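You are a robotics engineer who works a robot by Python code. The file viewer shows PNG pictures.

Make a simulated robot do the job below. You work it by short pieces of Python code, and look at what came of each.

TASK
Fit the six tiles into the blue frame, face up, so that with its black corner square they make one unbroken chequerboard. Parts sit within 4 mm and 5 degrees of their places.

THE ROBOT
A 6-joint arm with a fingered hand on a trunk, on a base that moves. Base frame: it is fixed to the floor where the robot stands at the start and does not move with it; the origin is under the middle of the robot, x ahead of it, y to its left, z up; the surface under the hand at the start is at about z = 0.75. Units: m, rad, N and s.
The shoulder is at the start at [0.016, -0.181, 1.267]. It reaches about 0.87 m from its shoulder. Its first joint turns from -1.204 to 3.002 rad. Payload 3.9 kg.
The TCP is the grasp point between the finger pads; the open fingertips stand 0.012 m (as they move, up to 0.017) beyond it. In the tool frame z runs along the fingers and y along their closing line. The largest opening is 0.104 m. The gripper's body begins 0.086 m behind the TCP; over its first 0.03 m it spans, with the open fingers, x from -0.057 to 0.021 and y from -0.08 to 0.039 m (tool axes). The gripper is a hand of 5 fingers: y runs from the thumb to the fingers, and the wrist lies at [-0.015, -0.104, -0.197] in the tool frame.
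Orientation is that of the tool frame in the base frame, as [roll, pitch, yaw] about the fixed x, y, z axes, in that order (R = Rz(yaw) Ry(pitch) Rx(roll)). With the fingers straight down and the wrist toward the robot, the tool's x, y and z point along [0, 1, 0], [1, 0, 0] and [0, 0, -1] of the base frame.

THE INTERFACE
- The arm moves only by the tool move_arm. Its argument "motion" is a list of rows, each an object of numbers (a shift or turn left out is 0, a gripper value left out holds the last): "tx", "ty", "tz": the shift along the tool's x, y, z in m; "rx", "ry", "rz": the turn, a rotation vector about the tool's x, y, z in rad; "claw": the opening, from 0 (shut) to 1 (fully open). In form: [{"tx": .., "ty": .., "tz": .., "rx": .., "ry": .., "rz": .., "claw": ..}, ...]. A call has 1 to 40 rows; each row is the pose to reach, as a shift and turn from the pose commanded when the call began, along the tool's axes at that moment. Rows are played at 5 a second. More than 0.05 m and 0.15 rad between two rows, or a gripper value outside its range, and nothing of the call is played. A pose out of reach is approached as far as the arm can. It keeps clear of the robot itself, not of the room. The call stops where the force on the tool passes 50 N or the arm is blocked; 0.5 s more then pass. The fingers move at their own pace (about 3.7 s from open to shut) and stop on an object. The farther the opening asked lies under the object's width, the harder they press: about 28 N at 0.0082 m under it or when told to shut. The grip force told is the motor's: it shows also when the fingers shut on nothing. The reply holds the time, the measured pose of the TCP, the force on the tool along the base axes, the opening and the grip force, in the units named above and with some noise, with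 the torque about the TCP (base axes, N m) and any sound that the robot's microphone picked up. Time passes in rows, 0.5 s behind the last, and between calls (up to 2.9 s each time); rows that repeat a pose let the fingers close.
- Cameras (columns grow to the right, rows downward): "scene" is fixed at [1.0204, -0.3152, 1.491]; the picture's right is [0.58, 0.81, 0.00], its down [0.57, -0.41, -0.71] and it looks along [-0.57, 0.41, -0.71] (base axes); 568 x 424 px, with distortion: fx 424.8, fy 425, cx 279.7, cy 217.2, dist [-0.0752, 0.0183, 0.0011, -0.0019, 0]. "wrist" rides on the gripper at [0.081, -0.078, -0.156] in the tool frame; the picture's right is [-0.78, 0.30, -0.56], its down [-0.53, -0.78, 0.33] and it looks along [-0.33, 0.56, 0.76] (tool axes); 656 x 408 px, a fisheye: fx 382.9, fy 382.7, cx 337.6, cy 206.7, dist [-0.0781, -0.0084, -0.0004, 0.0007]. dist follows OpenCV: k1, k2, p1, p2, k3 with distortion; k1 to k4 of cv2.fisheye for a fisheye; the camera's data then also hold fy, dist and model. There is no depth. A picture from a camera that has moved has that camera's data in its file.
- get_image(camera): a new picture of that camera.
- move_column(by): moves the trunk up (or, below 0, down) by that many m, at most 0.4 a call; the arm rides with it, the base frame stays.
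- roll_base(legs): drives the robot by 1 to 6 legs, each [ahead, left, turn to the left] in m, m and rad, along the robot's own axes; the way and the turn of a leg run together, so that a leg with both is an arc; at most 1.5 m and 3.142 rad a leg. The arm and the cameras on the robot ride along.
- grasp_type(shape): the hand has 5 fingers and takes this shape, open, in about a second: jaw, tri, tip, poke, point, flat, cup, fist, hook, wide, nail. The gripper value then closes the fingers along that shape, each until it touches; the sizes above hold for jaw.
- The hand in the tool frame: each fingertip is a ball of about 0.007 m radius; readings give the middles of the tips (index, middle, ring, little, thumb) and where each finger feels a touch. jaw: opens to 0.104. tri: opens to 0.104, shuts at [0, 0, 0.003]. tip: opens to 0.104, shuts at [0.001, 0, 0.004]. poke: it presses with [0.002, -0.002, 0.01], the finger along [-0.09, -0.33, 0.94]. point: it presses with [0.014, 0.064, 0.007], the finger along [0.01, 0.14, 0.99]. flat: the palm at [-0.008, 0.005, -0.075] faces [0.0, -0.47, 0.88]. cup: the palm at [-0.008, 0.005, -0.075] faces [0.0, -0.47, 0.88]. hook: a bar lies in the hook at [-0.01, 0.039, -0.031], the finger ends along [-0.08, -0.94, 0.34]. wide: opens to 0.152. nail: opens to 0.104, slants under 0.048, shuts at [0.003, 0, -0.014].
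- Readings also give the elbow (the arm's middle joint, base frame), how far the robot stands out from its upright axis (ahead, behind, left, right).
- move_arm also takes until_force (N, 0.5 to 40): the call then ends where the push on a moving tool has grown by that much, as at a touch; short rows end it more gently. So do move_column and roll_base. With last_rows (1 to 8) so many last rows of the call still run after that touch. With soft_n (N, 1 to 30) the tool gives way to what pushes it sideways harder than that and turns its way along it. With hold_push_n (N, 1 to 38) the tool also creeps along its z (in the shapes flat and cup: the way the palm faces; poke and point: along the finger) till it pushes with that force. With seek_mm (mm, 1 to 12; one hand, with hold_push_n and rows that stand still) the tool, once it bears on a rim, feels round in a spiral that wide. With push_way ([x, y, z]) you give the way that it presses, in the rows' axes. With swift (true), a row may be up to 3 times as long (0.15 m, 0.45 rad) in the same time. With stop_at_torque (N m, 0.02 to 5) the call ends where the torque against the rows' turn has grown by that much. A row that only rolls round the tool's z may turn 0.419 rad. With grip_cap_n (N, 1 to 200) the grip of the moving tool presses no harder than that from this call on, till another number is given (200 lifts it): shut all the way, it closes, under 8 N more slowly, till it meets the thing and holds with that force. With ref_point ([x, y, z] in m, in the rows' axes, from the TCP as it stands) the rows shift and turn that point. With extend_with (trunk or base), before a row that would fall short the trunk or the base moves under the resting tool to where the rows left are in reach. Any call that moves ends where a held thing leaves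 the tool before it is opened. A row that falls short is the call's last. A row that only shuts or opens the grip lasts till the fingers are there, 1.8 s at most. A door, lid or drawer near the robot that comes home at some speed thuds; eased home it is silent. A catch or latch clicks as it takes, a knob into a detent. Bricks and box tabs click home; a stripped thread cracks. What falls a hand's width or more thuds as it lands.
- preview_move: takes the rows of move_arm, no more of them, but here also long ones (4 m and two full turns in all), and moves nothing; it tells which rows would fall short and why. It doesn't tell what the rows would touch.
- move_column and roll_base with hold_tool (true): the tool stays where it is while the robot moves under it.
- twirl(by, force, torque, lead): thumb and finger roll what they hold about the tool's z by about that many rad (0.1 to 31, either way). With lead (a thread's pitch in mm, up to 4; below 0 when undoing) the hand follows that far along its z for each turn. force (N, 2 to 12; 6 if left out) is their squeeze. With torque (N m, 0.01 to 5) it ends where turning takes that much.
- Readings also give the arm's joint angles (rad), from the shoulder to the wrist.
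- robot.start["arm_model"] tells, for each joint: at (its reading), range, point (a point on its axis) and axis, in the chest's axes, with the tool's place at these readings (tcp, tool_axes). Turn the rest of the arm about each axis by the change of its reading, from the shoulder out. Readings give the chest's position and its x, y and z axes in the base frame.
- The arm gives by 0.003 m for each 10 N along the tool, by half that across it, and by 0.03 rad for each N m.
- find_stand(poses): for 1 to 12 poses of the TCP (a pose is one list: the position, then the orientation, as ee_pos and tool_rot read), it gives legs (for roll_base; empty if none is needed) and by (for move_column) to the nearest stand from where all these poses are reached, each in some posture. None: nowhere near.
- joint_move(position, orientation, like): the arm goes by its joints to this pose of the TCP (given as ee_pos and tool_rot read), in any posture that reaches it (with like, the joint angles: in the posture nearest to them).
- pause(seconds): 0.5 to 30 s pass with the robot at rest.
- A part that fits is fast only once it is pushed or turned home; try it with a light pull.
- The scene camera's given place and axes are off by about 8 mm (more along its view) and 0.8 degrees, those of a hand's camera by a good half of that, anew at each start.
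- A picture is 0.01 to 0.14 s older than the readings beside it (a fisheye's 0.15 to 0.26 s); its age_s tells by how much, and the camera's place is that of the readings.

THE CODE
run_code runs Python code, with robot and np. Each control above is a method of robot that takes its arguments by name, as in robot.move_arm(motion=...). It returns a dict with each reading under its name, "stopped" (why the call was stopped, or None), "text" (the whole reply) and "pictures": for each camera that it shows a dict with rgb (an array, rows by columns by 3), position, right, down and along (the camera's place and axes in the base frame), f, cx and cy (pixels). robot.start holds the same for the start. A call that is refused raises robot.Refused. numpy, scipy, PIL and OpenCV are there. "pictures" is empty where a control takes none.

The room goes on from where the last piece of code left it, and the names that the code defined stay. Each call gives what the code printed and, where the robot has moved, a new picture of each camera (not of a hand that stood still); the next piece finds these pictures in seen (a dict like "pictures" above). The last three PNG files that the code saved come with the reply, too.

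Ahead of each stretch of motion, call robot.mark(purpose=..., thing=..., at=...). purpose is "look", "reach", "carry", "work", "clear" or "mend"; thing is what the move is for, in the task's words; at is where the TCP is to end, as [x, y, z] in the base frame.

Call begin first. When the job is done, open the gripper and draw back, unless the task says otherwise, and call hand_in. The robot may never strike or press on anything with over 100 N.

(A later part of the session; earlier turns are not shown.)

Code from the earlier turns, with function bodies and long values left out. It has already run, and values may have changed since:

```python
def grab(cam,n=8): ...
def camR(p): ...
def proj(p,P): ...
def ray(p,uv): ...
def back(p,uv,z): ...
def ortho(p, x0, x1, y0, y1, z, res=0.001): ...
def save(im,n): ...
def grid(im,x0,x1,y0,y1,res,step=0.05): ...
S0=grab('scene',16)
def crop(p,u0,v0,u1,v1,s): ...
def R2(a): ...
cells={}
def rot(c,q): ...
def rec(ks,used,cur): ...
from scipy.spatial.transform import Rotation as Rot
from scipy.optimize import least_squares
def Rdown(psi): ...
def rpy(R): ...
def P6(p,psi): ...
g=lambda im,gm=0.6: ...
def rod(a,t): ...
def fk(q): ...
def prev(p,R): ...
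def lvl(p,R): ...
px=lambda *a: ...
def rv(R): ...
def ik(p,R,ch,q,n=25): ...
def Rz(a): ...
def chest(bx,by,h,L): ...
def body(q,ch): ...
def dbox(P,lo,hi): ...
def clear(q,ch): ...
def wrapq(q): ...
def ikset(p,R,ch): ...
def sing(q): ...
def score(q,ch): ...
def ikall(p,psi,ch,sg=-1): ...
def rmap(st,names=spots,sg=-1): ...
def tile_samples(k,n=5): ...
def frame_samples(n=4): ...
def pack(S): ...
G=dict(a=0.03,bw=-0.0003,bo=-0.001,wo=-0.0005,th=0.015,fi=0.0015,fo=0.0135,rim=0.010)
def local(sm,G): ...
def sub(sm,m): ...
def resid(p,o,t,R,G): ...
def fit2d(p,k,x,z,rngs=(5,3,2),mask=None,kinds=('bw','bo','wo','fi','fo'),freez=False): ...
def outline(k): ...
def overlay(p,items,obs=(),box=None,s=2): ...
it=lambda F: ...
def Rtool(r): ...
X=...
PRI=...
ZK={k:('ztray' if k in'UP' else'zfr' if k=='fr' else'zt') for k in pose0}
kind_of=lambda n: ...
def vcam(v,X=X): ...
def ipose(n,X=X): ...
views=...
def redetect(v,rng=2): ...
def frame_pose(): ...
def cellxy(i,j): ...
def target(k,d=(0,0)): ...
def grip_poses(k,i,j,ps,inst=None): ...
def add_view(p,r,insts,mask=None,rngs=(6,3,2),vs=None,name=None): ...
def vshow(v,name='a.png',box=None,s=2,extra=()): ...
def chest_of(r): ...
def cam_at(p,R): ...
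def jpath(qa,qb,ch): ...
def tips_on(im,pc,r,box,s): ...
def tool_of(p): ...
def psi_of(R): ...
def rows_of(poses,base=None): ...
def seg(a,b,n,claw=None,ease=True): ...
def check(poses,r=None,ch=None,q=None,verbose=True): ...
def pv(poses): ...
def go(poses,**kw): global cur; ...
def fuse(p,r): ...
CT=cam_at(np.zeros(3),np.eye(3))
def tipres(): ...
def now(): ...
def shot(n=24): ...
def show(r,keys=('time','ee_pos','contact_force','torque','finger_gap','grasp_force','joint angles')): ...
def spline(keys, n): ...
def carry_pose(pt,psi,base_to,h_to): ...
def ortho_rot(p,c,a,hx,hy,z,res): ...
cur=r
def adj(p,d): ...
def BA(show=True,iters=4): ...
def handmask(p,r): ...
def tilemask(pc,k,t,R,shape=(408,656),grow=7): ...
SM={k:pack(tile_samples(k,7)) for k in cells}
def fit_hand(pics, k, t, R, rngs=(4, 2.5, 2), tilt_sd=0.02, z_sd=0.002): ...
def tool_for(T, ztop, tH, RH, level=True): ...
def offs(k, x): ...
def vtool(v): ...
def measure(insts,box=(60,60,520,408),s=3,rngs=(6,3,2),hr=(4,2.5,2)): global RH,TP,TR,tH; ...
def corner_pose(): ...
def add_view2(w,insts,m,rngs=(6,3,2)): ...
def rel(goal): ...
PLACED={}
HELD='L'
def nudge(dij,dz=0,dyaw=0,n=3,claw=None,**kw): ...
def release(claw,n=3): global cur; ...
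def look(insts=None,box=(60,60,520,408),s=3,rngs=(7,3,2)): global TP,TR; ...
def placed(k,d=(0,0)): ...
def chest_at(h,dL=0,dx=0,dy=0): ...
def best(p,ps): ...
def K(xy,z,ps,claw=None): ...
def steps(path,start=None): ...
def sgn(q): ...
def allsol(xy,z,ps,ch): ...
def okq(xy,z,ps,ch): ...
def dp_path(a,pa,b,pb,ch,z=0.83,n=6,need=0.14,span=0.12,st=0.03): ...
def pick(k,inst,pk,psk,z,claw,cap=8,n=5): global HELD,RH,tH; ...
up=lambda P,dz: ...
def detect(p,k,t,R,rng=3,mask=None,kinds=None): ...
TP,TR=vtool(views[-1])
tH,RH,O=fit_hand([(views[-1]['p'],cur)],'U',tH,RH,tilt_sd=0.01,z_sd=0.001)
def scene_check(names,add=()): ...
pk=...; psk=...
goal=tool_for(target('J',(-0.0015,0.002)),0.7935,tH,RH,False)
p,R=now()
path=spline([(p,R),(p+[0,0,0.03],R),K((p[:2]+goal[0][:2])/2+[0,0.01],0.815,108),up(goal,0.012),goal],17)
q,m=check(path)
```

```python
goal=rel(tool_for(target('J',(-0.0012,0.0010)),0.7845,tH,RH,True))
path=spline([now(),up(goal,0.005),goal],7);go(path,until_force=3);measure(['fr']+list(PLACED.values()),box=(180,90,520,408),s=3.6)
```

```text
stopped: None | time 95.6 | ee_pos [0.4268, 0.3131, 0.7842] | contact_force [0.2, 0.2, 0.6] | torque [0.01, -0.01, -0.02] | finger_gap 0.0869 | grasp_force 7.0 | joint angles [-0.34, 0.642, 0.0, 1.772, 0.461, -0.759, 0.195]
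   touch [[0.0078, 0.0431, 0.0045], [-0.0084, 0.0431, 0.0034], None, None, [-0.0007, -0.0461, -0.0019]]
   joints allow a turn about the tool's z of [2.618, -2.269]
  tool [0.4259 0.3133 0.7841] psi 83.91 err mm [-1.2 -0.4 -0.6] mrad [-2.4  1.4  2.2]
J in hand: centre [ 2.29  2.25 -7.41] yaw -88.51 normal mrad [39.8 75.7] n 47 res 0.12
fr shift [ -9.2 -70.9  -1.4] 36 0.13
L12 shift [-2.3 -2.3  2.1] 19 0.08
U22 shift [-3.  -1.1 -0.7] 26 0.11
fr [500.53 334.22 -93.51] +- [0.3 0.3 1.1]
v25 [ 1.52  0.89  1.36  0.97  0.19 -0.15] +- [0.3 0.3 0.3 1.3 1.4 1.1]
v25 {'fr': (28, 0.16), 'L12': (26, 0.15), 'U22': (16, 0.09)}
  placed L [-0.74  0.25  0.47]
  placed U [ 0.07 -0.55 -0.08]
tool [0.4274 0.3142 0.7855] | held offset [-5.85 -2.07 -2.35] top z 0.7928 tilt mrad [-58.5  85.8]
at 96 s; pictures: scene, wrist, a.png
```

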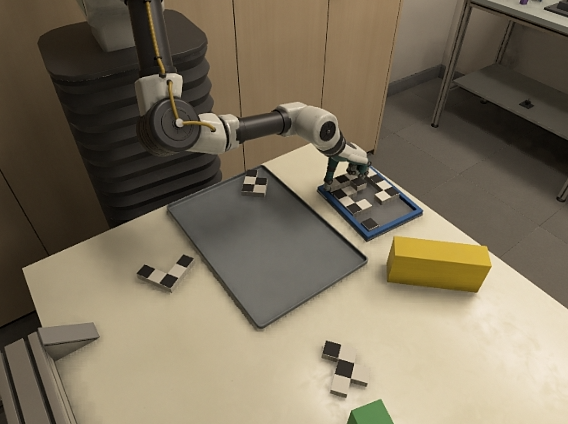

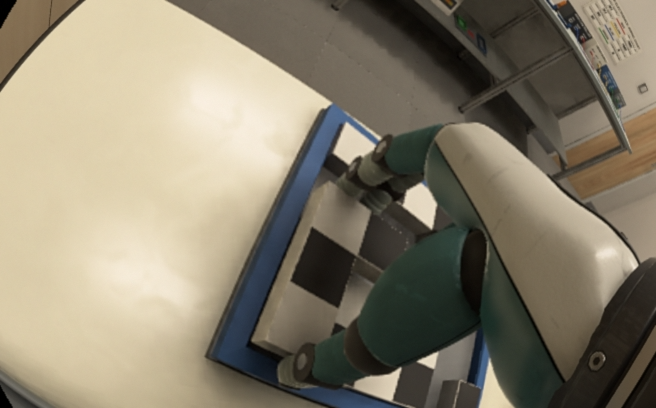

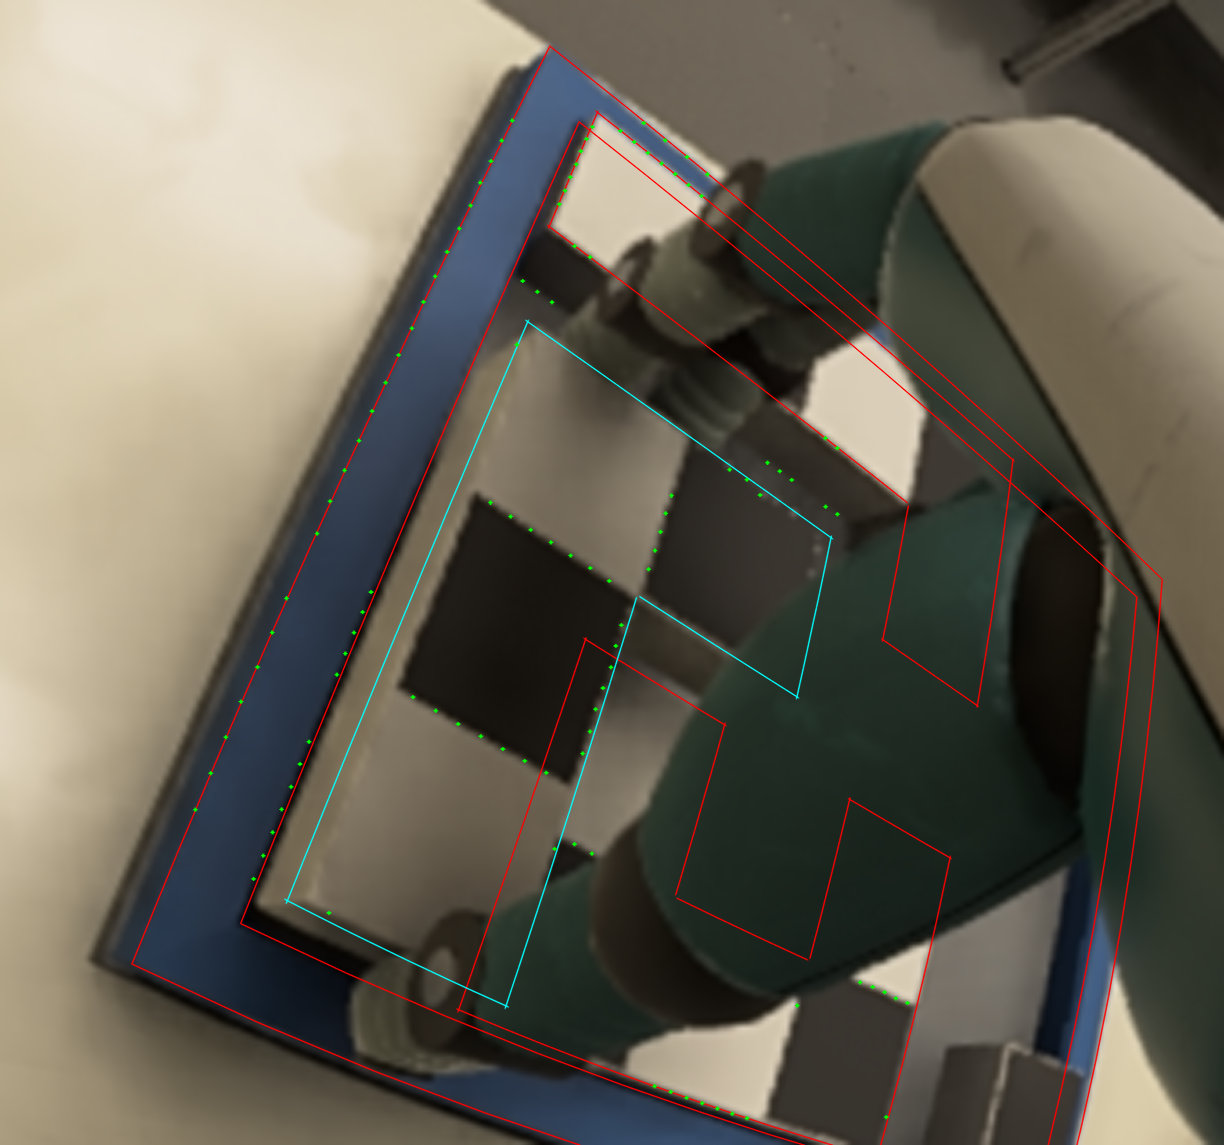

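```python
import inspect
_detect=detect
def detect_h(c,k,t,R,rg,m):
    # for a near tile the black squares' edges are also good on the sides that face the camera
    sm=SM[k];keep=sm['kind'].copy();o1=_detect(c,k,t,R,rg,m,('bw','wo'))
    bw=G['bw'];sm['kind']=np.where(keep=='bo','bw','xx');G['bw']=G['bo']
    try: o2=_detect(c,k,t,R,rg,m,('bw',))
    finally: sm['kind']=keep;G['bw']=bw
    o2['kind']=np.array(['bo']*len(o2['kind']),dtype=keep.dtype)
    return {n:np.concatenate([o1[n],o2[n]]) for n in o1}
def fit_hand(pics,k,t,R,rngs=(4,2.5,2),tilt_sd=0.02,z_sd=0.002):
    x=np.zeros(6);c0=np.r_[np.mean(list(cells[k]),0)*G['a'],0];cen=t+R@c0
    def pose(x):
        Rn=Rot.from_rotvec(x[3:]).as_matrix()@R;return cen+x[:3]-Rn@c0,Rn
    sd=np.array([0.003,0.003,z_sd,tilt_sd,2*tilt_sd,0.05])
    for rg in rngs:
        O=[]
        for p,r in pics:
            c=adj(dict(CT,rgb=p['rgb']),X['wrist']);O.append((c,detect_h(c,k,*pose(x),rg,handmask(p,r))))
        F=lambda x:np.concatenate([resid(c,o,*pose(x),G) for c,o in O])
        for itn in range(8):
            r0=F(x);J=np.array([F(x+e*1e-6)-r0 for e in np.eye(6)]).T/1e-6;w=1/(1+(r0/(2 if itn<2 else 0.5))**2)/0.4**2
            x=x-np.linalg.solve(J.T@(J*w[:,None])+np.diag(1/sd**2),J.T@(w*r0)+x/sd**2)
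    t,R=pose(x)
    print(k,'in hand: centre',((t+R@c0)*1000).round(2),'yaw %.2f'%np.degrees(np.arctan2(R[1,0],R[0,0])),'normal mrad',(R[:2,2]*1000).round(1),'n',len(r0),'res %.2f'%np.median(np.abs(r0)))
    return t,R,O
def fit2d(p,k,x,z,rngs=(5,3,2),mask=None,kinds=('bw','bo','wo','fi','fo'),freez=False):
    x=np.r_[x[:3],z].astype(float);x0=x.copy()
    for rg in rngs:
        o=detect(p,k,np.r_[x[:2],x[3]],Rz(x[2]),rg,mask,kinds)
        if len(o['uv'])<8: return None,o,9
        f=least_squares(lambda v:np.r_[resid(p,o,np.r_[v[:2],v[3]],Rz(v[2]),G),(v[3]-z)*(10 if freez else 1e5),(v[:3]-x0[:3])*[150,150,10]],x,loss='soft_l1',f_scale=0.4,x_scale=[1e-3,1e-3,0.02,1e-3]);x=f.x
    return x,o,np.median(np.abs(f.fun))
def drop_last():
    v=views.pop();X.pop(v['id']);PRI.pop(v['id'])
drop_last();BA(False)
p_,R_=K(pk,0.7654,psk-0.8)[:2];t_,Rr_=ipose('J');tH,RH=R_.T@(t_-p_)+[0.002,-0.0015,0],R_.T@Rr_
tH,RH,O=fit_hand([(views[-1]['p'],cur)],'J',tH,RH,(6,3,2),tilt_sd=0.01,z_sd=0.001)
measure(['fr','#']+list(PLACED.values()),box=(180,90,520,408),s=3.6)
```

```text
J in hand: centre [-1.54  5.67 -1.11] yaw -90.34 normal mrad [-5.5  6.2] n 40 res 0.15
J in hand: centre [-1.43  5.59 -1.25] yaw -90.34 normal mrad [-9.   5.4] n 39 res 0.11
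fr shift [-2.5 -1.1 -0.4] 33 0.13
# not found
L12 shift [-2.3 -2.3  2.5] 19 0.09
U22 shift [-3.  -1.1 -0.8] 26 0.12
fr [500.53 334.22 -93.53] +- [0.3 0.3 1.1]
v25 [ 1.54  0.88  1.3   0.69 -0.22 -0.16] +- [0.3 0.3 0.3 1.3 1.2 1.1]
v25 {'fr': (40, 0.17), 'L12': (28, 0.15), 'U22': (25, 0.09)}
  placed L [-0.75  0.24  0.47]
  placed U [ 0.08 -0.56 -0.04]
tool [0.4274 0.3142 0.7854] | held offset [-1.92  1.29 -0.41] top z 0.7867 tilt mrad [-17.9  11. ]
at 96 s; pictures: a.png
```

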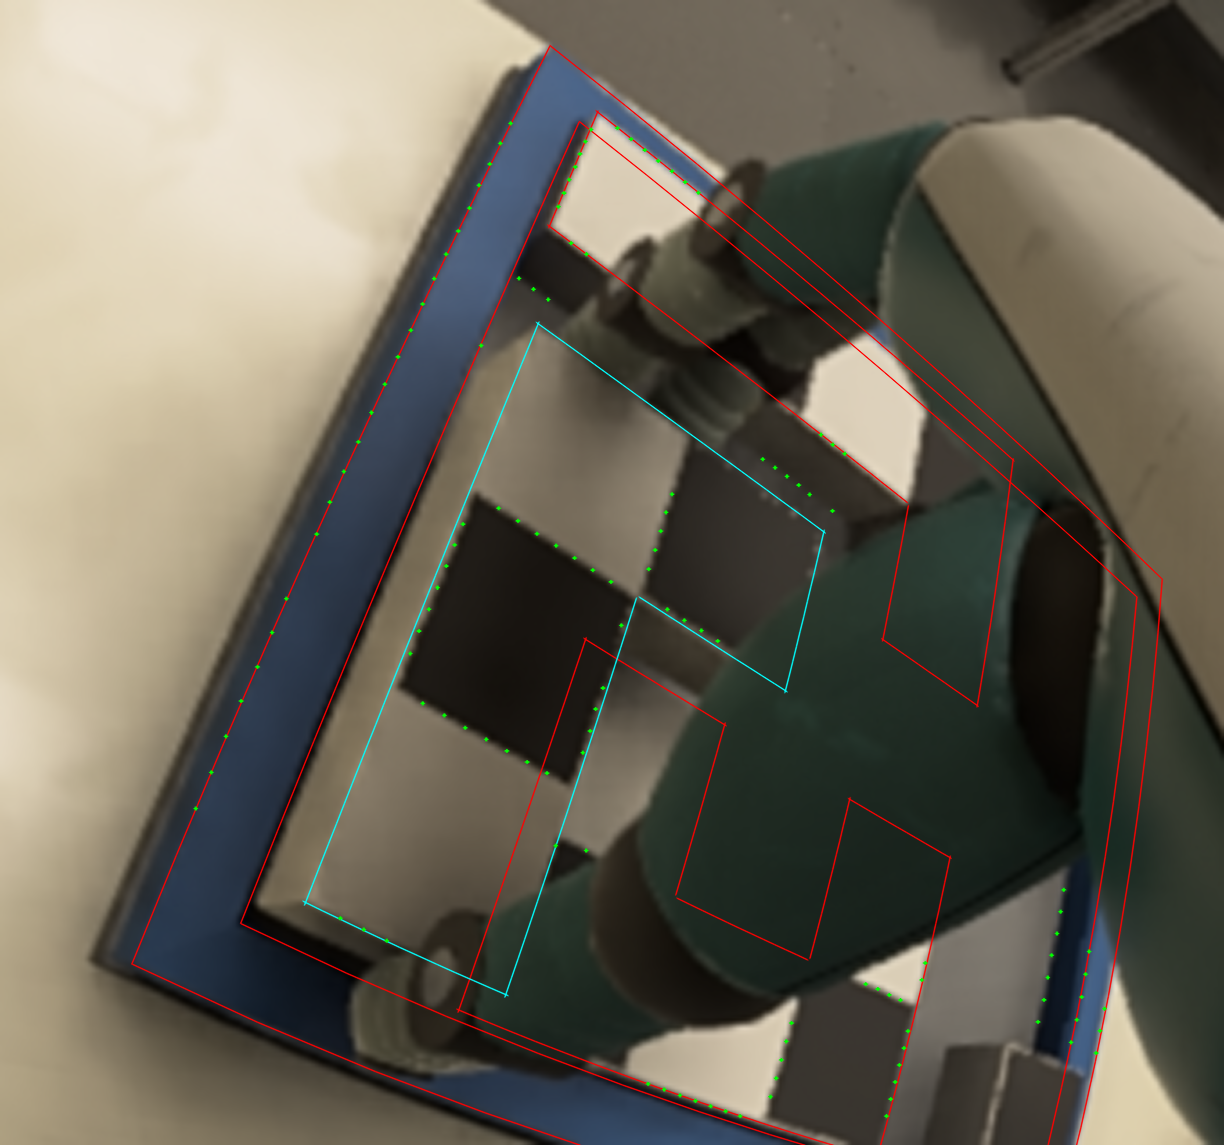

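```python
def step_to(d,ztop,n=5,gain=1.0,tilt=0.6,**kw):
    g1=tool_for(target(HELD,np.array(d)/1000),ztop,tH,RH,True)
    w=Rot.from_matrix(g1[1]@TR.T).as_rotvec()*[tilt,tilt,1];R=Rot.from_rotvec(w).as_matrix()@TR
    c=tH+RH@np.r_[np.mean(list(cells[HELD]),0)*G['a'],-G['th']]
    goal=rel((g1[0]+g1[1]@c-R@c,R));p0=now();dz=p0[0][2]-goal[0][2]
    print('step mm',((goal[0]-p0[0])*1000).round(1),'mrad',(w*1000).round(1))
    return go(spline([p0,up(goal,dz*0.5),goal],n) if dz>0.002 else seg(p0,goal,n),**kw)
step_to((-0.3,-0.2),0.7835,4,until_force=3);measure(['fr']+list(PLACED.values()),box=(180,90,520,408),s=3.6)
```

```text
step mm [ 1.4 -1.6 -3.2] mrad [ 6.6 10.8  7.1]
stopped: None | time 96.7 | ee_pos [0.4288, 0.311, 0.7805] | contact_force [-1.1, -0.5, 0.5] | torque [0.01, 0.0, 0.03] | finger_gap 0.0869 | grasp_force 6.9 | joint angles [-0.347, 0.651, 0.0, 1.761, 0.489, -0.733, 0.176]
   touch [[0.0077, 0.0425, 0.0043], [-0.0087, 0.0427, 0.0043], None, None, [-0.0002, -0.0458, -0.0005]]
   joints allow a turn about the tool's z of [2.793, -2.269]
  tool [0.4282 0.3121 0.7804] psi 84.41 err mm [ 1.   0.3 -0.5] mrad [ 0.7 -3.7  1.7]
J in hand: centre [-1.33  5.58 -1.44] yaw -90.37 normal mrad [-8.4 10. ] n 47 res 0.11
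fr shift [-1.1 -1.5 -0.6] 38 0.11
L12 shift [-0.8 -0.8  1.1] 18 0.04
U22 shift [-1.5  0.  -1.5] 26 0.09
fr [500.49 334.26 -93.51] +- [0.3 0.3 1.1]
v26 [ 0.55 -0.13  0.83  0.44  0.04  0.48] +- [0.3 0.3 0.3 1.2 1.2 1.1]
v26 {'fr': (40, 0.14), 'L12': (28, 0.19), 'U22': (27, 0.07)}
  placed L [-0.71  0.24  0.47]
  placed U [ 0.09 -0.56 -0.06]
tool [0.4288 0.3119 0.7812] | held offset [-0.47 -0.85  0.15] top z 0.7827 tilt mrad [-10.9   8.6]
at 97 s; pictures: scene, wrist, a.png
```

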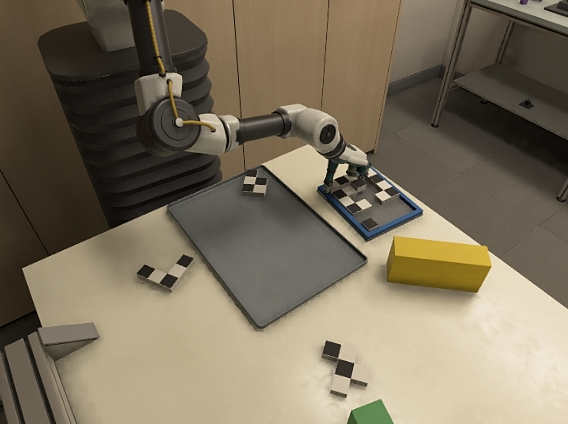

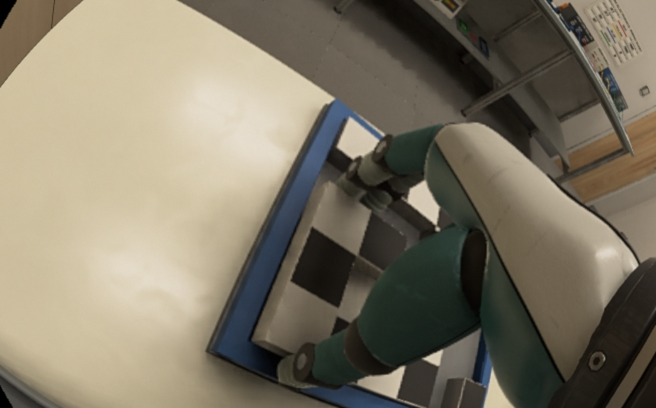

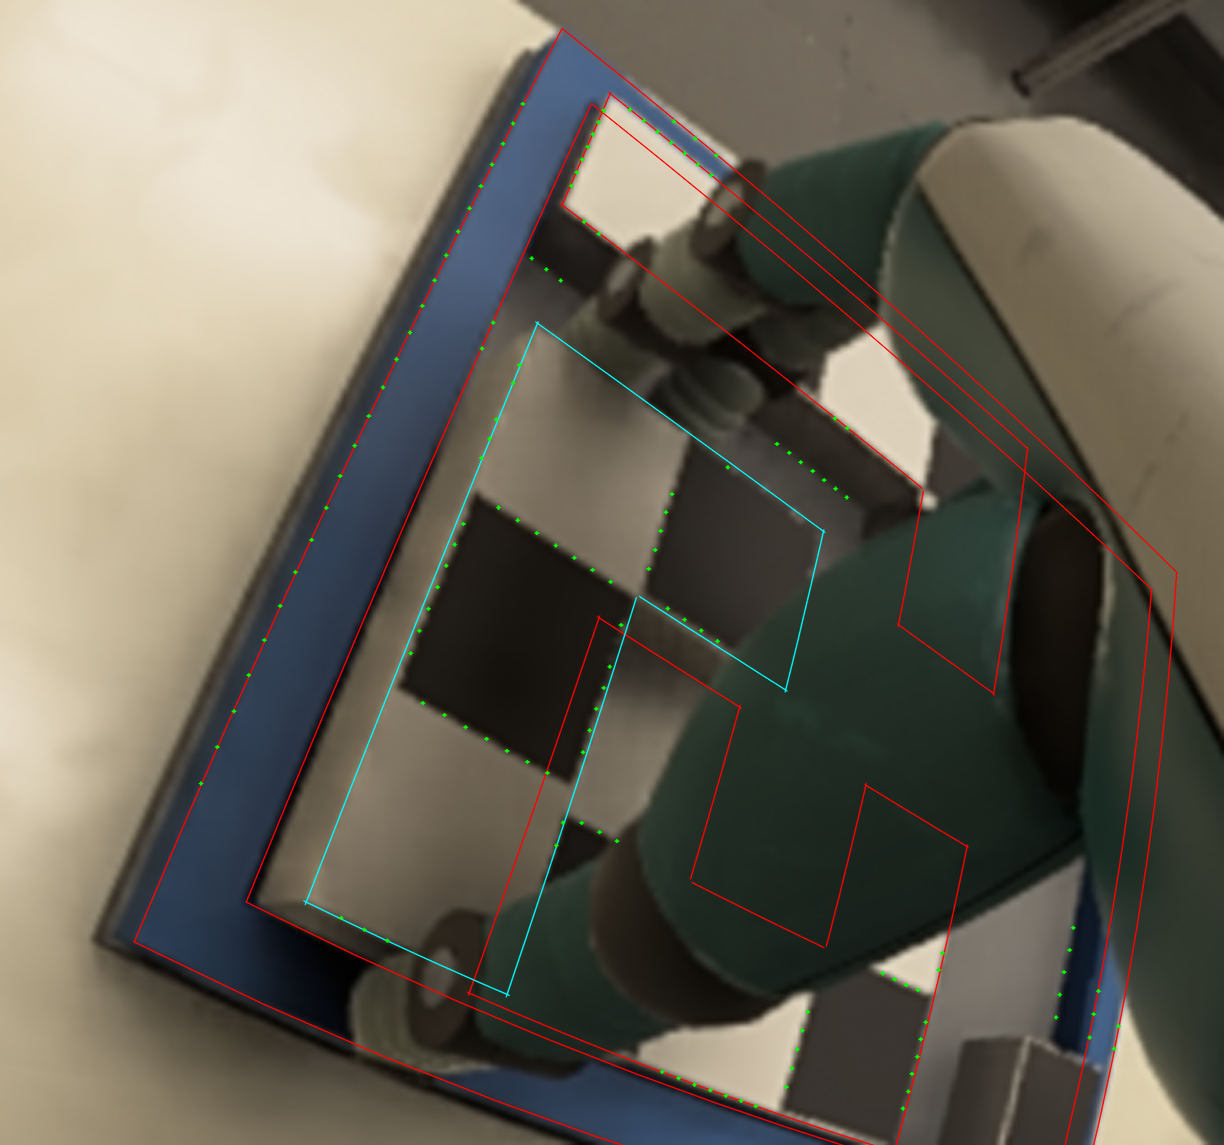

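```python
p,R=now();goal=(p+np.r_[R2(X['fr'][2])@[0,0.0007],-0.0038],R)
go(spline([(p,R),up(goal,0.003),goal],5),until_force=2.5);measure(['fr']+list(PLACED.values()),box=(180,90,520,408),s=3.6)
```

```text
stopped: None | time 98.2 | ee_pos [0.4284, 0.3115, 0.7788] | contact_force [0.4, 0.7, -0.2] | torque [0.0, 0.02, 0.04] | finger_gap 0.0873 | grasp_force 7.0 | joint angles [-0.339, 0.642, 0.0, 1.747, 0.49, -0.73, 0.164]
   touch [[0.009, 0.0433, 0.0033], [-0.0092, 0.0434, 0.0032], None, None, [0.0003, -0.0455, -0.0009]]
   joints allow a turn about the tool's z of [2.793, -2.443]
  tool [0.4281 0.3126 0.7777] psi 84.40 err mm [-0.2 -0.2  1.1] mrad [ 0.8  0.1 -0.3]
J in hand: centre [-1.96  5.44 -1.89] yaw -90.76 normal mrad [-41.3  17.2] n 58 res 0.16
fr shift [-0.7 -0.   1.8] 35 0.1
L12 shift [-0.6  0.1 -1.4] 17 0.04
U22 shift [-0.1  0.   1.8] 26 0.14
fr [500.45 334.29 -93.38] +- [0.2 0.3 1.1]
v27 [ 0.75  0.11 -0.44  0.85  0.64 -0.53] +- [0.2 0.3 0.3 1.2 1.2 1.1]
v27 {'fr': (35, 0.13), 'L12': (25, 0.15), 'U22': (26, 0.09)}
  placed L [-0.69  0.23  0.46]
  placed U [ 0.11 -0.56 -0.05]
tool [0.4288 0.3127 0.7772] | held offset [ 0.19 -0.26  0.46] top z 0.7792 tilt mrad [23.3 11.3]
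at 98 s; pictures: scene, wrist, a.png
```

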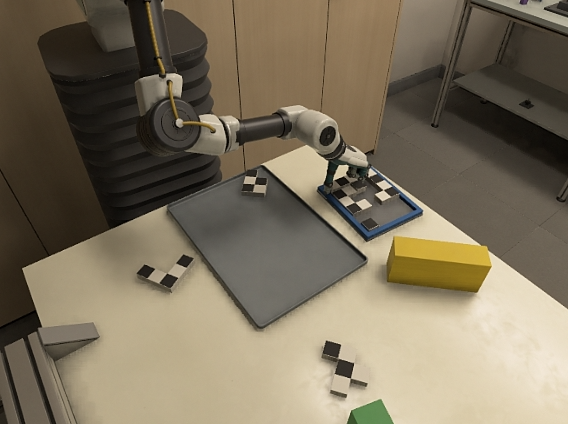

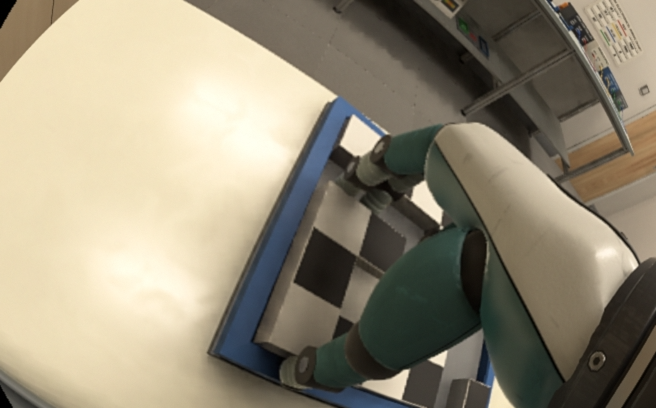

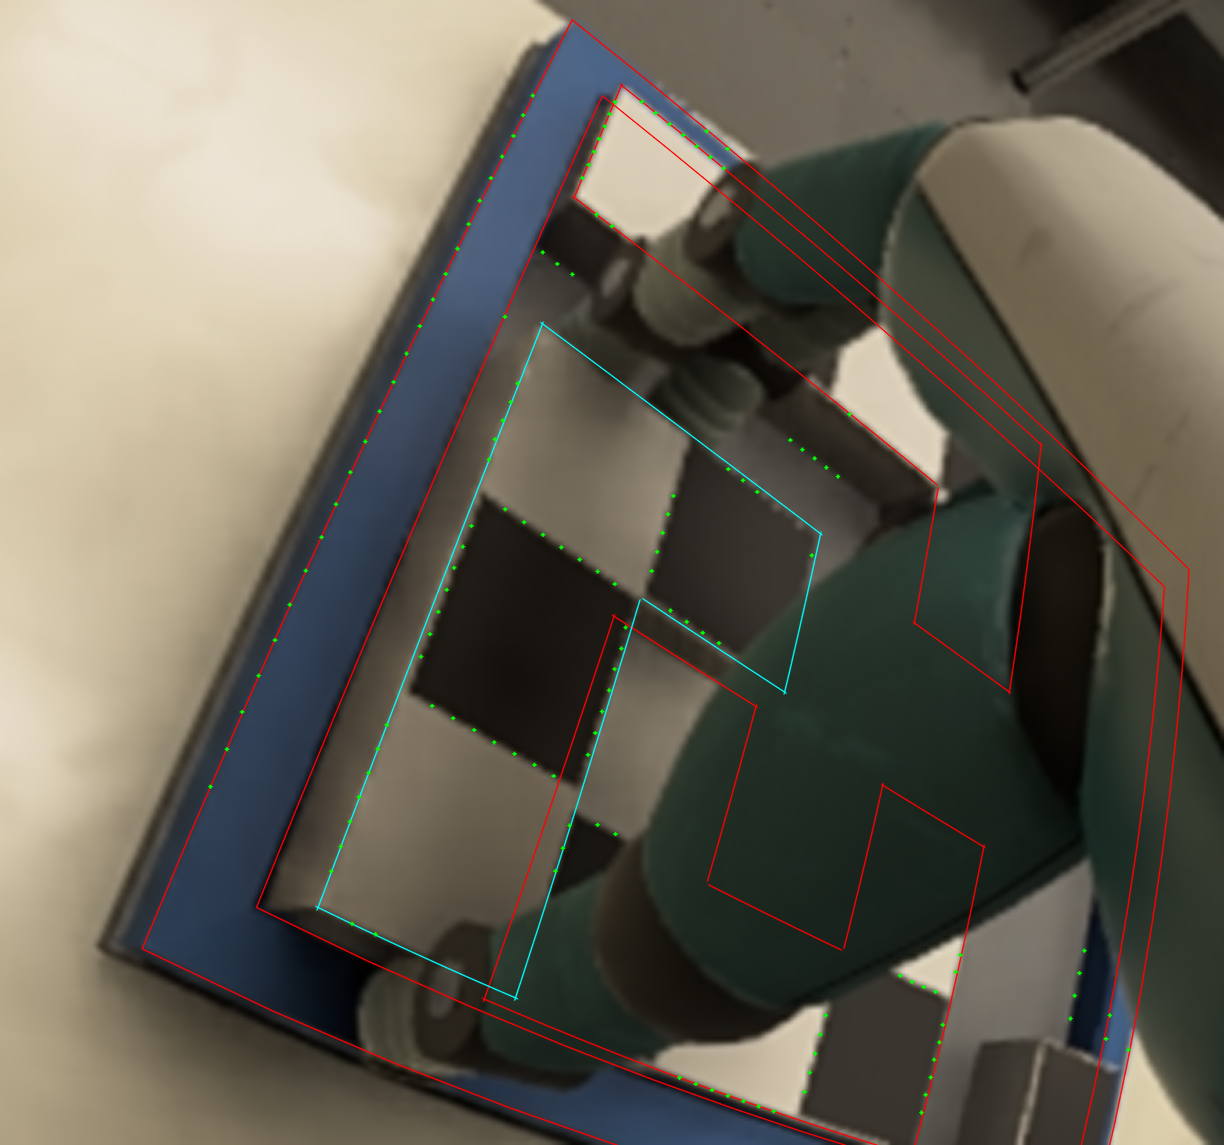

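```python
robot.mark(purpose='clear',thing='short L tile',at=[0.428,0.313,0.81])
release(0.92,2);placed('J',(-0.0003,-0.0003));look(box=(180,90,520,408),s=3.6)
pc=vcam(views[-1]);x,o,e=fit2d(pc,'J',X[PLACED['J']],X['zin'][0],(3,2),views[-1]['mask'],freez=True);print(x,e)
```

```text
stopped: None | time 99.5 | ee_pos [0.4284, 0.3115, 0.7786] | contact_force [-1.0, 0.4, 0.0] | torque [0.0, 0.01, 0.0] | finger_gap 0.0936 | grasp_force 0.1 | joint angles [-0.339, 0.642, 0.0, 1.747, 0.49, -0.73, 0.162]
   mean force [0.06, 0.25, -0.35]
   joints allow a turn about the tool's z of [2.793, -2.443]
[[0.0095, 0.055, 0.0045], [-0.0088, 0.0538, 0.0038], [-0.0246, -0.0072, -0.0592], [-0.0368, -0.0064, -0.0639], [-0.0016, -0.0543, 0.0032]]
fr shift [-0.4  0.1  1.2] 37 0.1
L12 shift [-0.3  0.5  1.2] 16 0.04
U22 shift [ 0.1 -0.   5.7] 38 0.13
J28 shift [-0.5 -0.   0.2] 56 0.15
fr [500.42 334.31 -93.28] +- [0.2 0.2 1.1]
v28 [ 0.52  0.16 -0.55  0.58  0.88 -0.39] +- [0.2 0.2 0.2 1.2 1.2 1. ]
v28 {'fr': (37, 0.13), 'L12': (23, 0.11), 'U22': (40, 0.08), 'J28': (55, 0.1)}
  placed L [-0.67  0.23  0.45]
  placed U [ 0.13 -0.56 -0.02]
  placed J [-0.51 -0.44 -0.04]
[0.42517624 0.34091735 4.61840774 0.77221577] 0.08911886365703126
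at 100 s; pictures: scene, wrist, a.png
```

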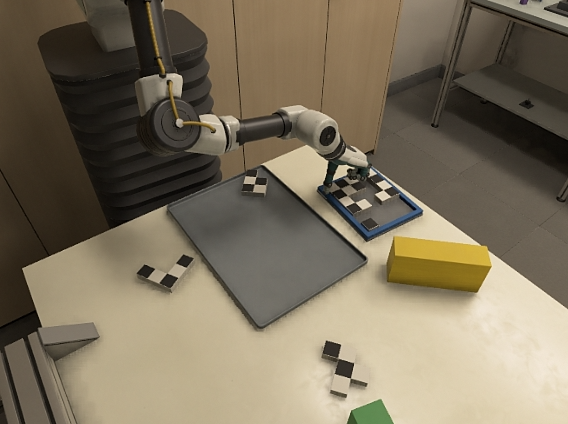

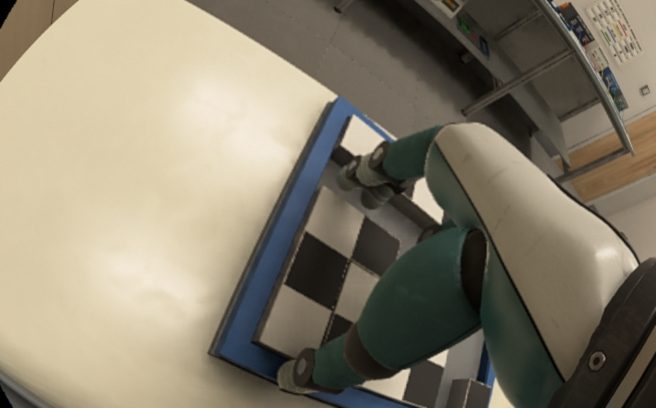

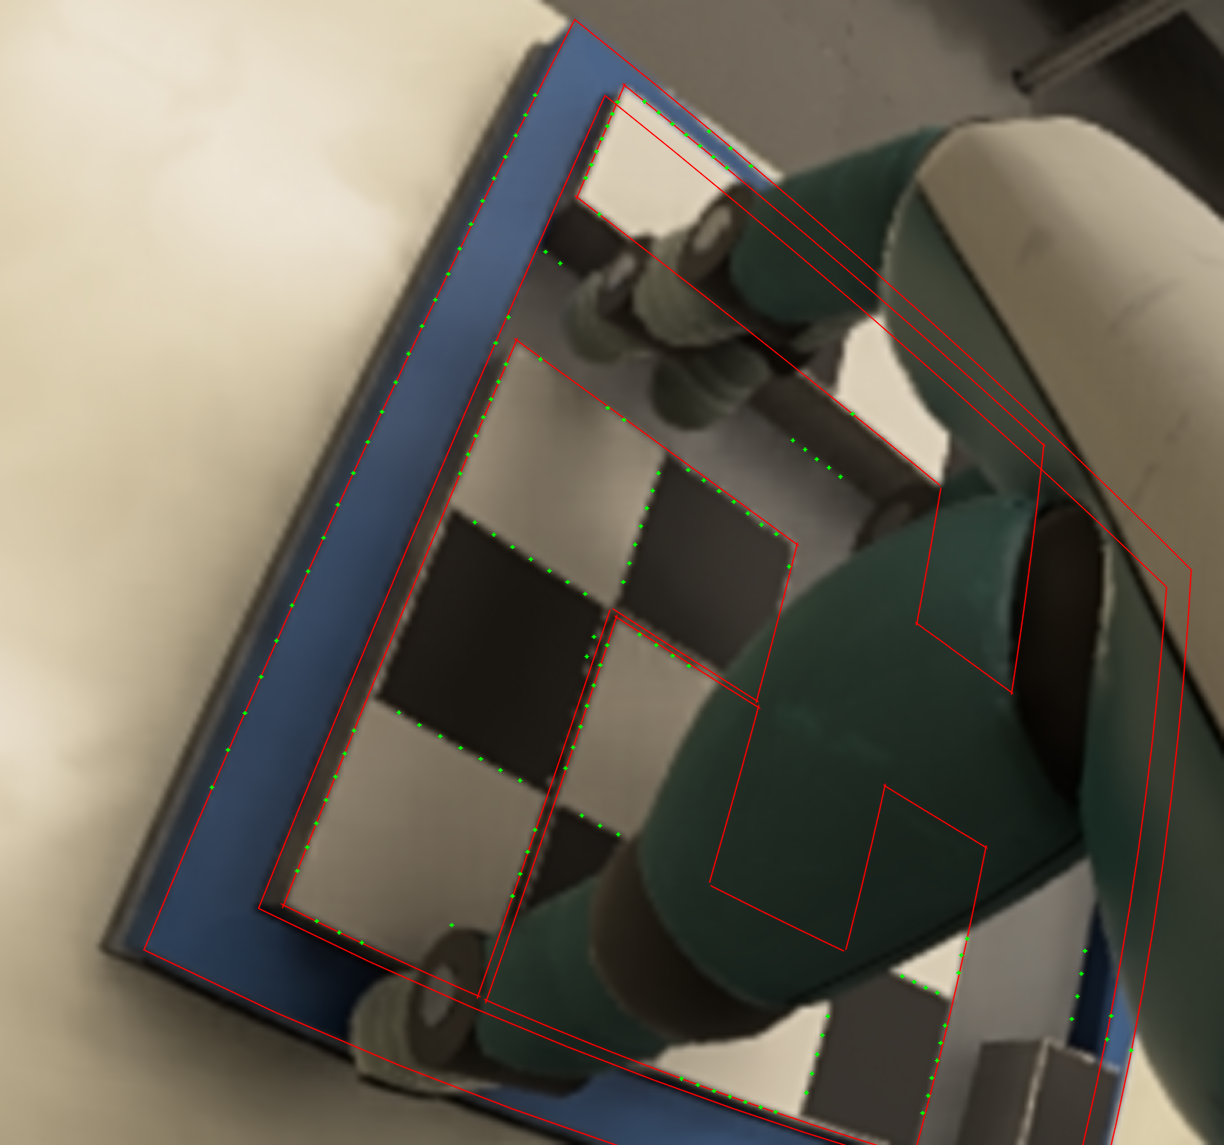

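```python
def tri(obs):
    A=np.zeros((3,3));b=np.zeros(3)
    for c,uv in obs:
        d=ray(c,[uv])[0];M=np.eye(3)-np.outer(d,d);A+=M;b+=M@c['position']
    P=np.linalg.solve(A,b);return P.round(3),[np.linalg.norm(proj(c,P)-uv).round(1) for c,uv in obs]
Sc=adj(S0,X['scene']);Wc=vcam(views[2])
for a,b in(((394,237),(240.5,84)),((388.5,257),(273,94)),((487.5,247),(257,8)),((490.5,266),(283,17))):print('yellow',tri([(Sc,a),(Wc,b)]))
Wa=vcam(views[1]);Wb=vcam(views[3])
for a,b in(((313.5,19.5),(356,37)),((296,1),(376,1)),((350,5),(464,63)),((289,49),(340,79)),((272,32),(329,46))):print('green',tri([(Wa,a),(Wb,b)]))
print(back(Wa,[(289,49),(272,32)],0.75).round(3),back(Wb,[(340,79),(329,46),(412,97)],0.75).round(3))
pk,psk,plc,psp=grip_poses('F',3.5,2.12,0);print(pk,psk,plc,psp)
```

```text
yellow (array([0.668, 0.229, 0.836]), [np.float64(0.0), np.float64(0.0)])
yellow (array([0.7  , 0.187, 0.838]), [np.float64(3.2), np.float64(4.3)])
yellow (array([0.801, 0.366, 0.835]), [np.float64(0.6), np.float64(0.7)])
yellow (array([0.835, 0.327, 0.837]), [np.float64(0.3), np.float64(0.3)])
green (array([ 0.838, -0.084,  0.846]), [np.float64(9.5), np.float64(17.3)])
green (array([ 0.892, -0.037,  0.838]), [np.float64(0.6), np.float64(1.1)])
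green (array([ 1.016, -0.117,  0.831]), [np.float64(0.4), np.float64(0.7)])
green (array([ 0.879, -0.083,  0.752]), [np.float64(0.6), np.float64(1.0)])
green (array([ 0.89 , -0.037,  0.753]), [np.float64(0.5), np.float64(0.7)])
[[ 0.883 -0.083  0.75 ]
 [ 0.896 -0.036  0.75 ]] [[ 0.88  -0.082  0.75 ]
 [ 0.893 -0.035  0.75 ]
 [ 0.991 -0.12   0.75 ]]
[0.76796081 0.00174728] 36.4304195026408 [0.53064383 0.33509666] -5.344700438895597
at 100 s; pictures: none, as the robot has not moved
```

```python
HF=np.radians(58);b=np.array(cur['robot x, y, heading'])
cp_=carry_pose(np.r_[pk,0.885],psk,b[:2],HF);p,R=now()
path=spline([(p,R),(p+[0,0,0.03],R),K(p[:2]*0.55+cp_[0][:2]*0.45,0.875,75,0.72),(*cp_,0.72)],18);print(cp_[0],steps(path));q,m=check(path);pv(path)
robot.mark(purpose='reach',thing='F-shaped tile',at=[float(pk[0]),float(pk[1]),0.764])
if m[0] and m[4]>0.04:
    r=go(path)
    if not r['stopped']:
        cur=robot.roll_base(legs=[[0,0,float(HF-b[2])]]);show(cur,('ee_pos','robot x, y, heading','chest position'))
        if not cur['stopped']:
            cur=robot.move_column(by=-0.075);show(cur,('ee_pos','tool_rot','chest position','chest axes','joint angles'))
            scene_check(['F','P','V'],add=list(PLACED.values()))
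            v=look(['F'],box=(0,0,656,408),s=2.2)
            pk,psk,plc,psp=grip_poses('F',3.5,2.12,0);print(pk,psk,TP,psi_of(TR))
```

```text
[0.68643247 0.35226645 0.885     ] (np.float64(0.026), 0.03441279120739965)
model ok/table/self/limit/sing/-step [ 1.     0.127  0.115  0.652  0.058 -0.078] end q [ 0.19  0.95  0.    1.08  0.95 -0.82 -0.02]
every row is in reach
stopped: None | time 104.2 | ee_pos [0.6869, 0.3515, 0.8842] | contact_force [-0.3, -0.8, 0.3] | torque [0.02, -0.01, 0.01] | finger_gap 0.0771 | grasp_force 0.1 | joint angles [0.136, 0.981, 0.0, 1.141, 0.958, -0.813, 0.033]
   joints allow a turn about the tool's z of [1.571, -0.524]
  tool [0.6863 0.3512 0.8842] psi 62.58 err mm [-0.2 -1.1 -0.8] mrad [ 1.5  3.4 -2.4]
stopped: None | ee_pos [0.7692, 0.005, 0.885] | robot x, y, heading [-0.0216, -0.0029, 1.021] | chest position [-0.0323, -0.0274, 1.314]
stopped: None | ee_pos [0.7689, 0.0061, 0.8104] | tool_rot [3.141, -0.005, 2.213] | chest position [-0.0273, -0.0181, 1.2373] | chest axes [[0.5233, 0.8514, -0.0371], [-0.8519, 0.5238, 0.0045], [0.0233, 0.0292, 0.9993]] | joint angles [0.101, 1.021, 0.0, 1.189, 0.988, -0.789, 0.073]
scene F [0.  0.1 4.6] 66 0.08
scene P [ 0.2  0.2 -2.6] 79 0.13
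scene V [-0.   0.   1.8] 70 0.07
F shift [1.1 0.3 7.4] 44 0.13
fr [500.45 334.32 -93.48] +- [0.2 0.2 1.1]
v30 [-0.43 -0.22 -0.65  0.18  0.13 -0.43] +- [0.5 0.4 0.6 1.5 1.5 1.4]
v30 {'F': (45, 0.12)}
  placed L [-0.67  0.2   0.45]
  placed U [ 0.09 -0.57 -0.04]
  placed J [-0.52 -0.48 -0.03]
[0.76807852 0.00168637] 36.630184550565446 [0.76779156 0.00671689 0.81056137] 36.692975456864865
at 108 s; pictures: scene, wrist, a.png
```

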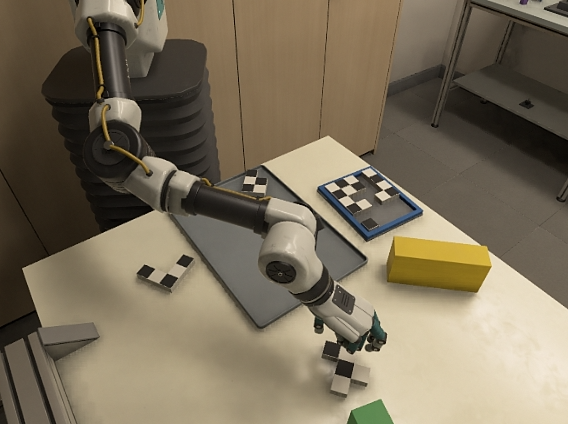

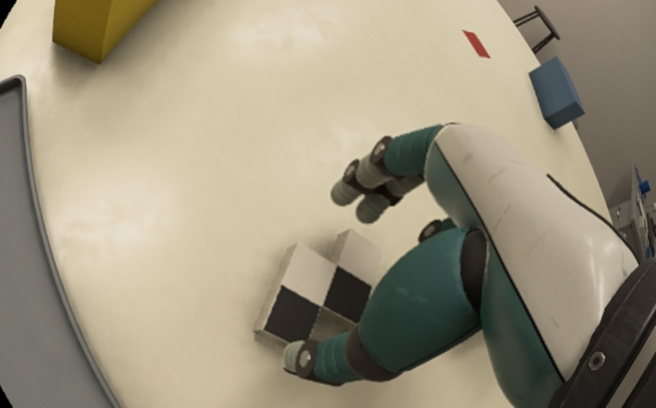

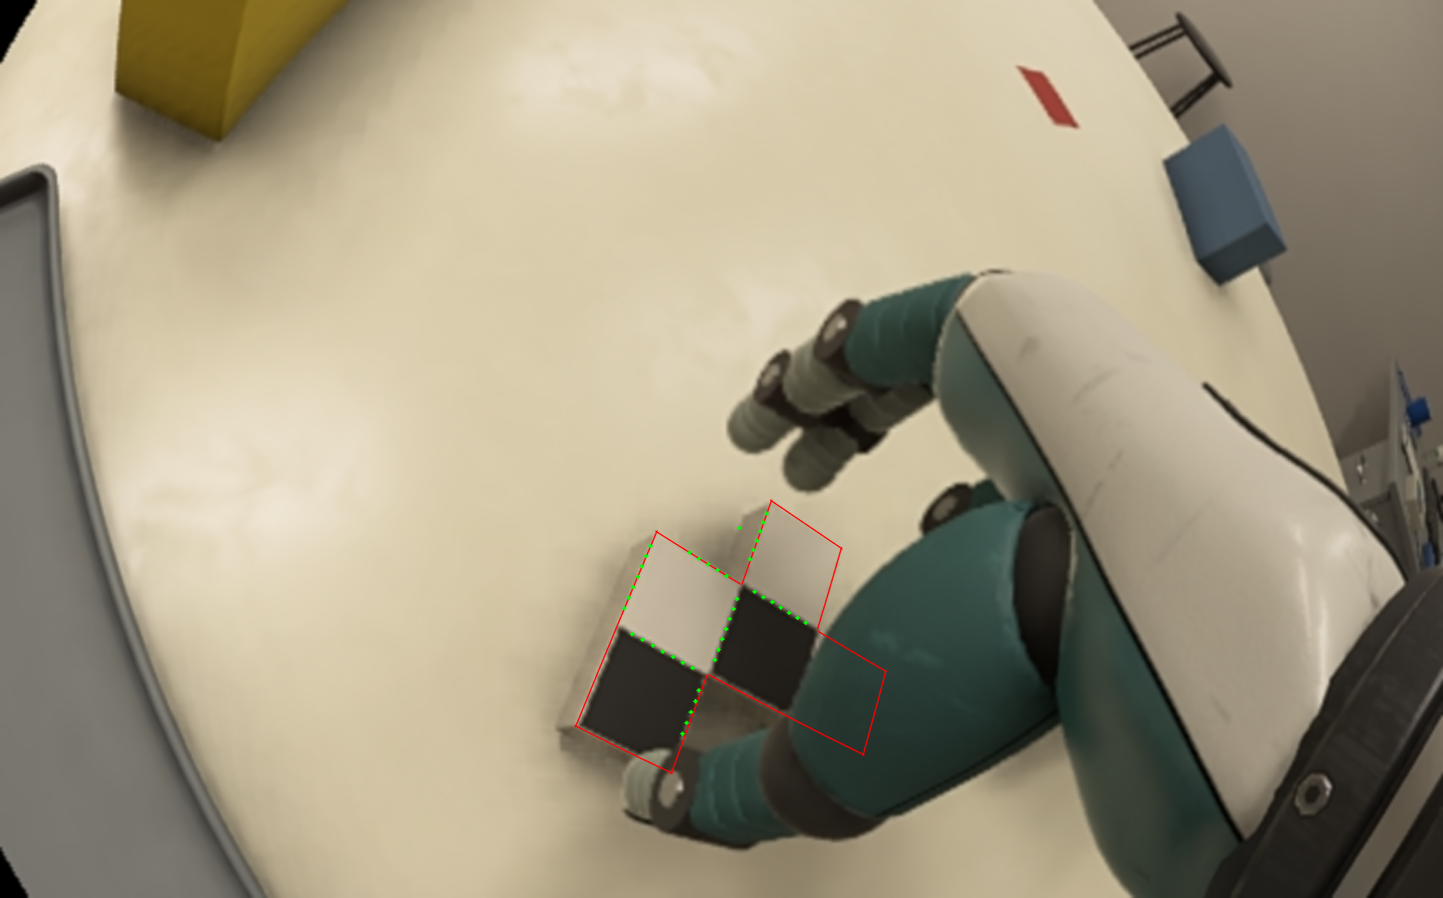

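```python
pk,psk,plc,psp=grip_poses('F',3.5,2.08,0)
goal=rel(K(pk,0.780,psk)[:2]);path=spline([now(),up(goal,0.012),goal],7);check(path+[up(goal,-0.016)]);go(path)
v=look(['F'],box=(180,90,520,408),s=3.6)
pk,psk,plc,psp=grip_poses('F',3.5,2.08,0);print(pk,psk,TP,psi_of(TR),TR.T@(np.r_[pk,0.7645]-TP),cur['fingertips'])
```

```text
model ok/table/self/limit/sing/-step [ 1.     0.103  0.144  0.955  0.061 -0.067] end q [ 0.21  0.91  0.    0.99  0.97 -0.74 -0.11]
stopped: None | time 109.5 | ee_pos [0.7694, -0.0009, 0.7796] | contact_force [0.7, -0.3, -0.3] | torque [0.04, -0.01, 0.0] | finger_gap 0.0771 | grasp_force 0.0 | joint angles [0.159, 0.949, 0.0, 1.077, 0.972, -0.754, -0.031]
   joints allow a turn about the tool's z of [1.571, -0.349]
  tool [0.7694 0.0001 0.78  ] psi 36.71 err mm [ 0.2 -0.9 -0.6] mrad [-1.  -2.3  1. ]
F shift [ 0.3 -0.9  2.2] 37 0.23
fr [500.46 334.3  -93.68] +- [0.2 0.2 1.1]
v31 [-0.12  0.73 -0.18  0.34 -0.   -0.02] +- [0.5 0.3 0.5 1.5 1.5 1.5]
v31 {'F': (37, 0.25)}
  placed L [-0.67  0.2   0.44]
  placed U [ 0.09 -0.57 -0.04]
  placed J [-0.52 -0.48 -0.03]
[0.76878499 0.00056773] 36.638998220316836 [0.76928724 0.00078218 0.77982443] 36.71270537349672 [ 0.00016101 -0.0005527   0.01532334] [[0.0086, 0.0446, 0.0031], [-0.0088, 0.0449, 0.004], [-0.0251, -0.0071, -0.0551], [-0.0366, -0.0081, -0.0606], [-0.0001, -0.0457, 0.0027]]
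at 110 s; pictures: scene, wrist, a.png
```

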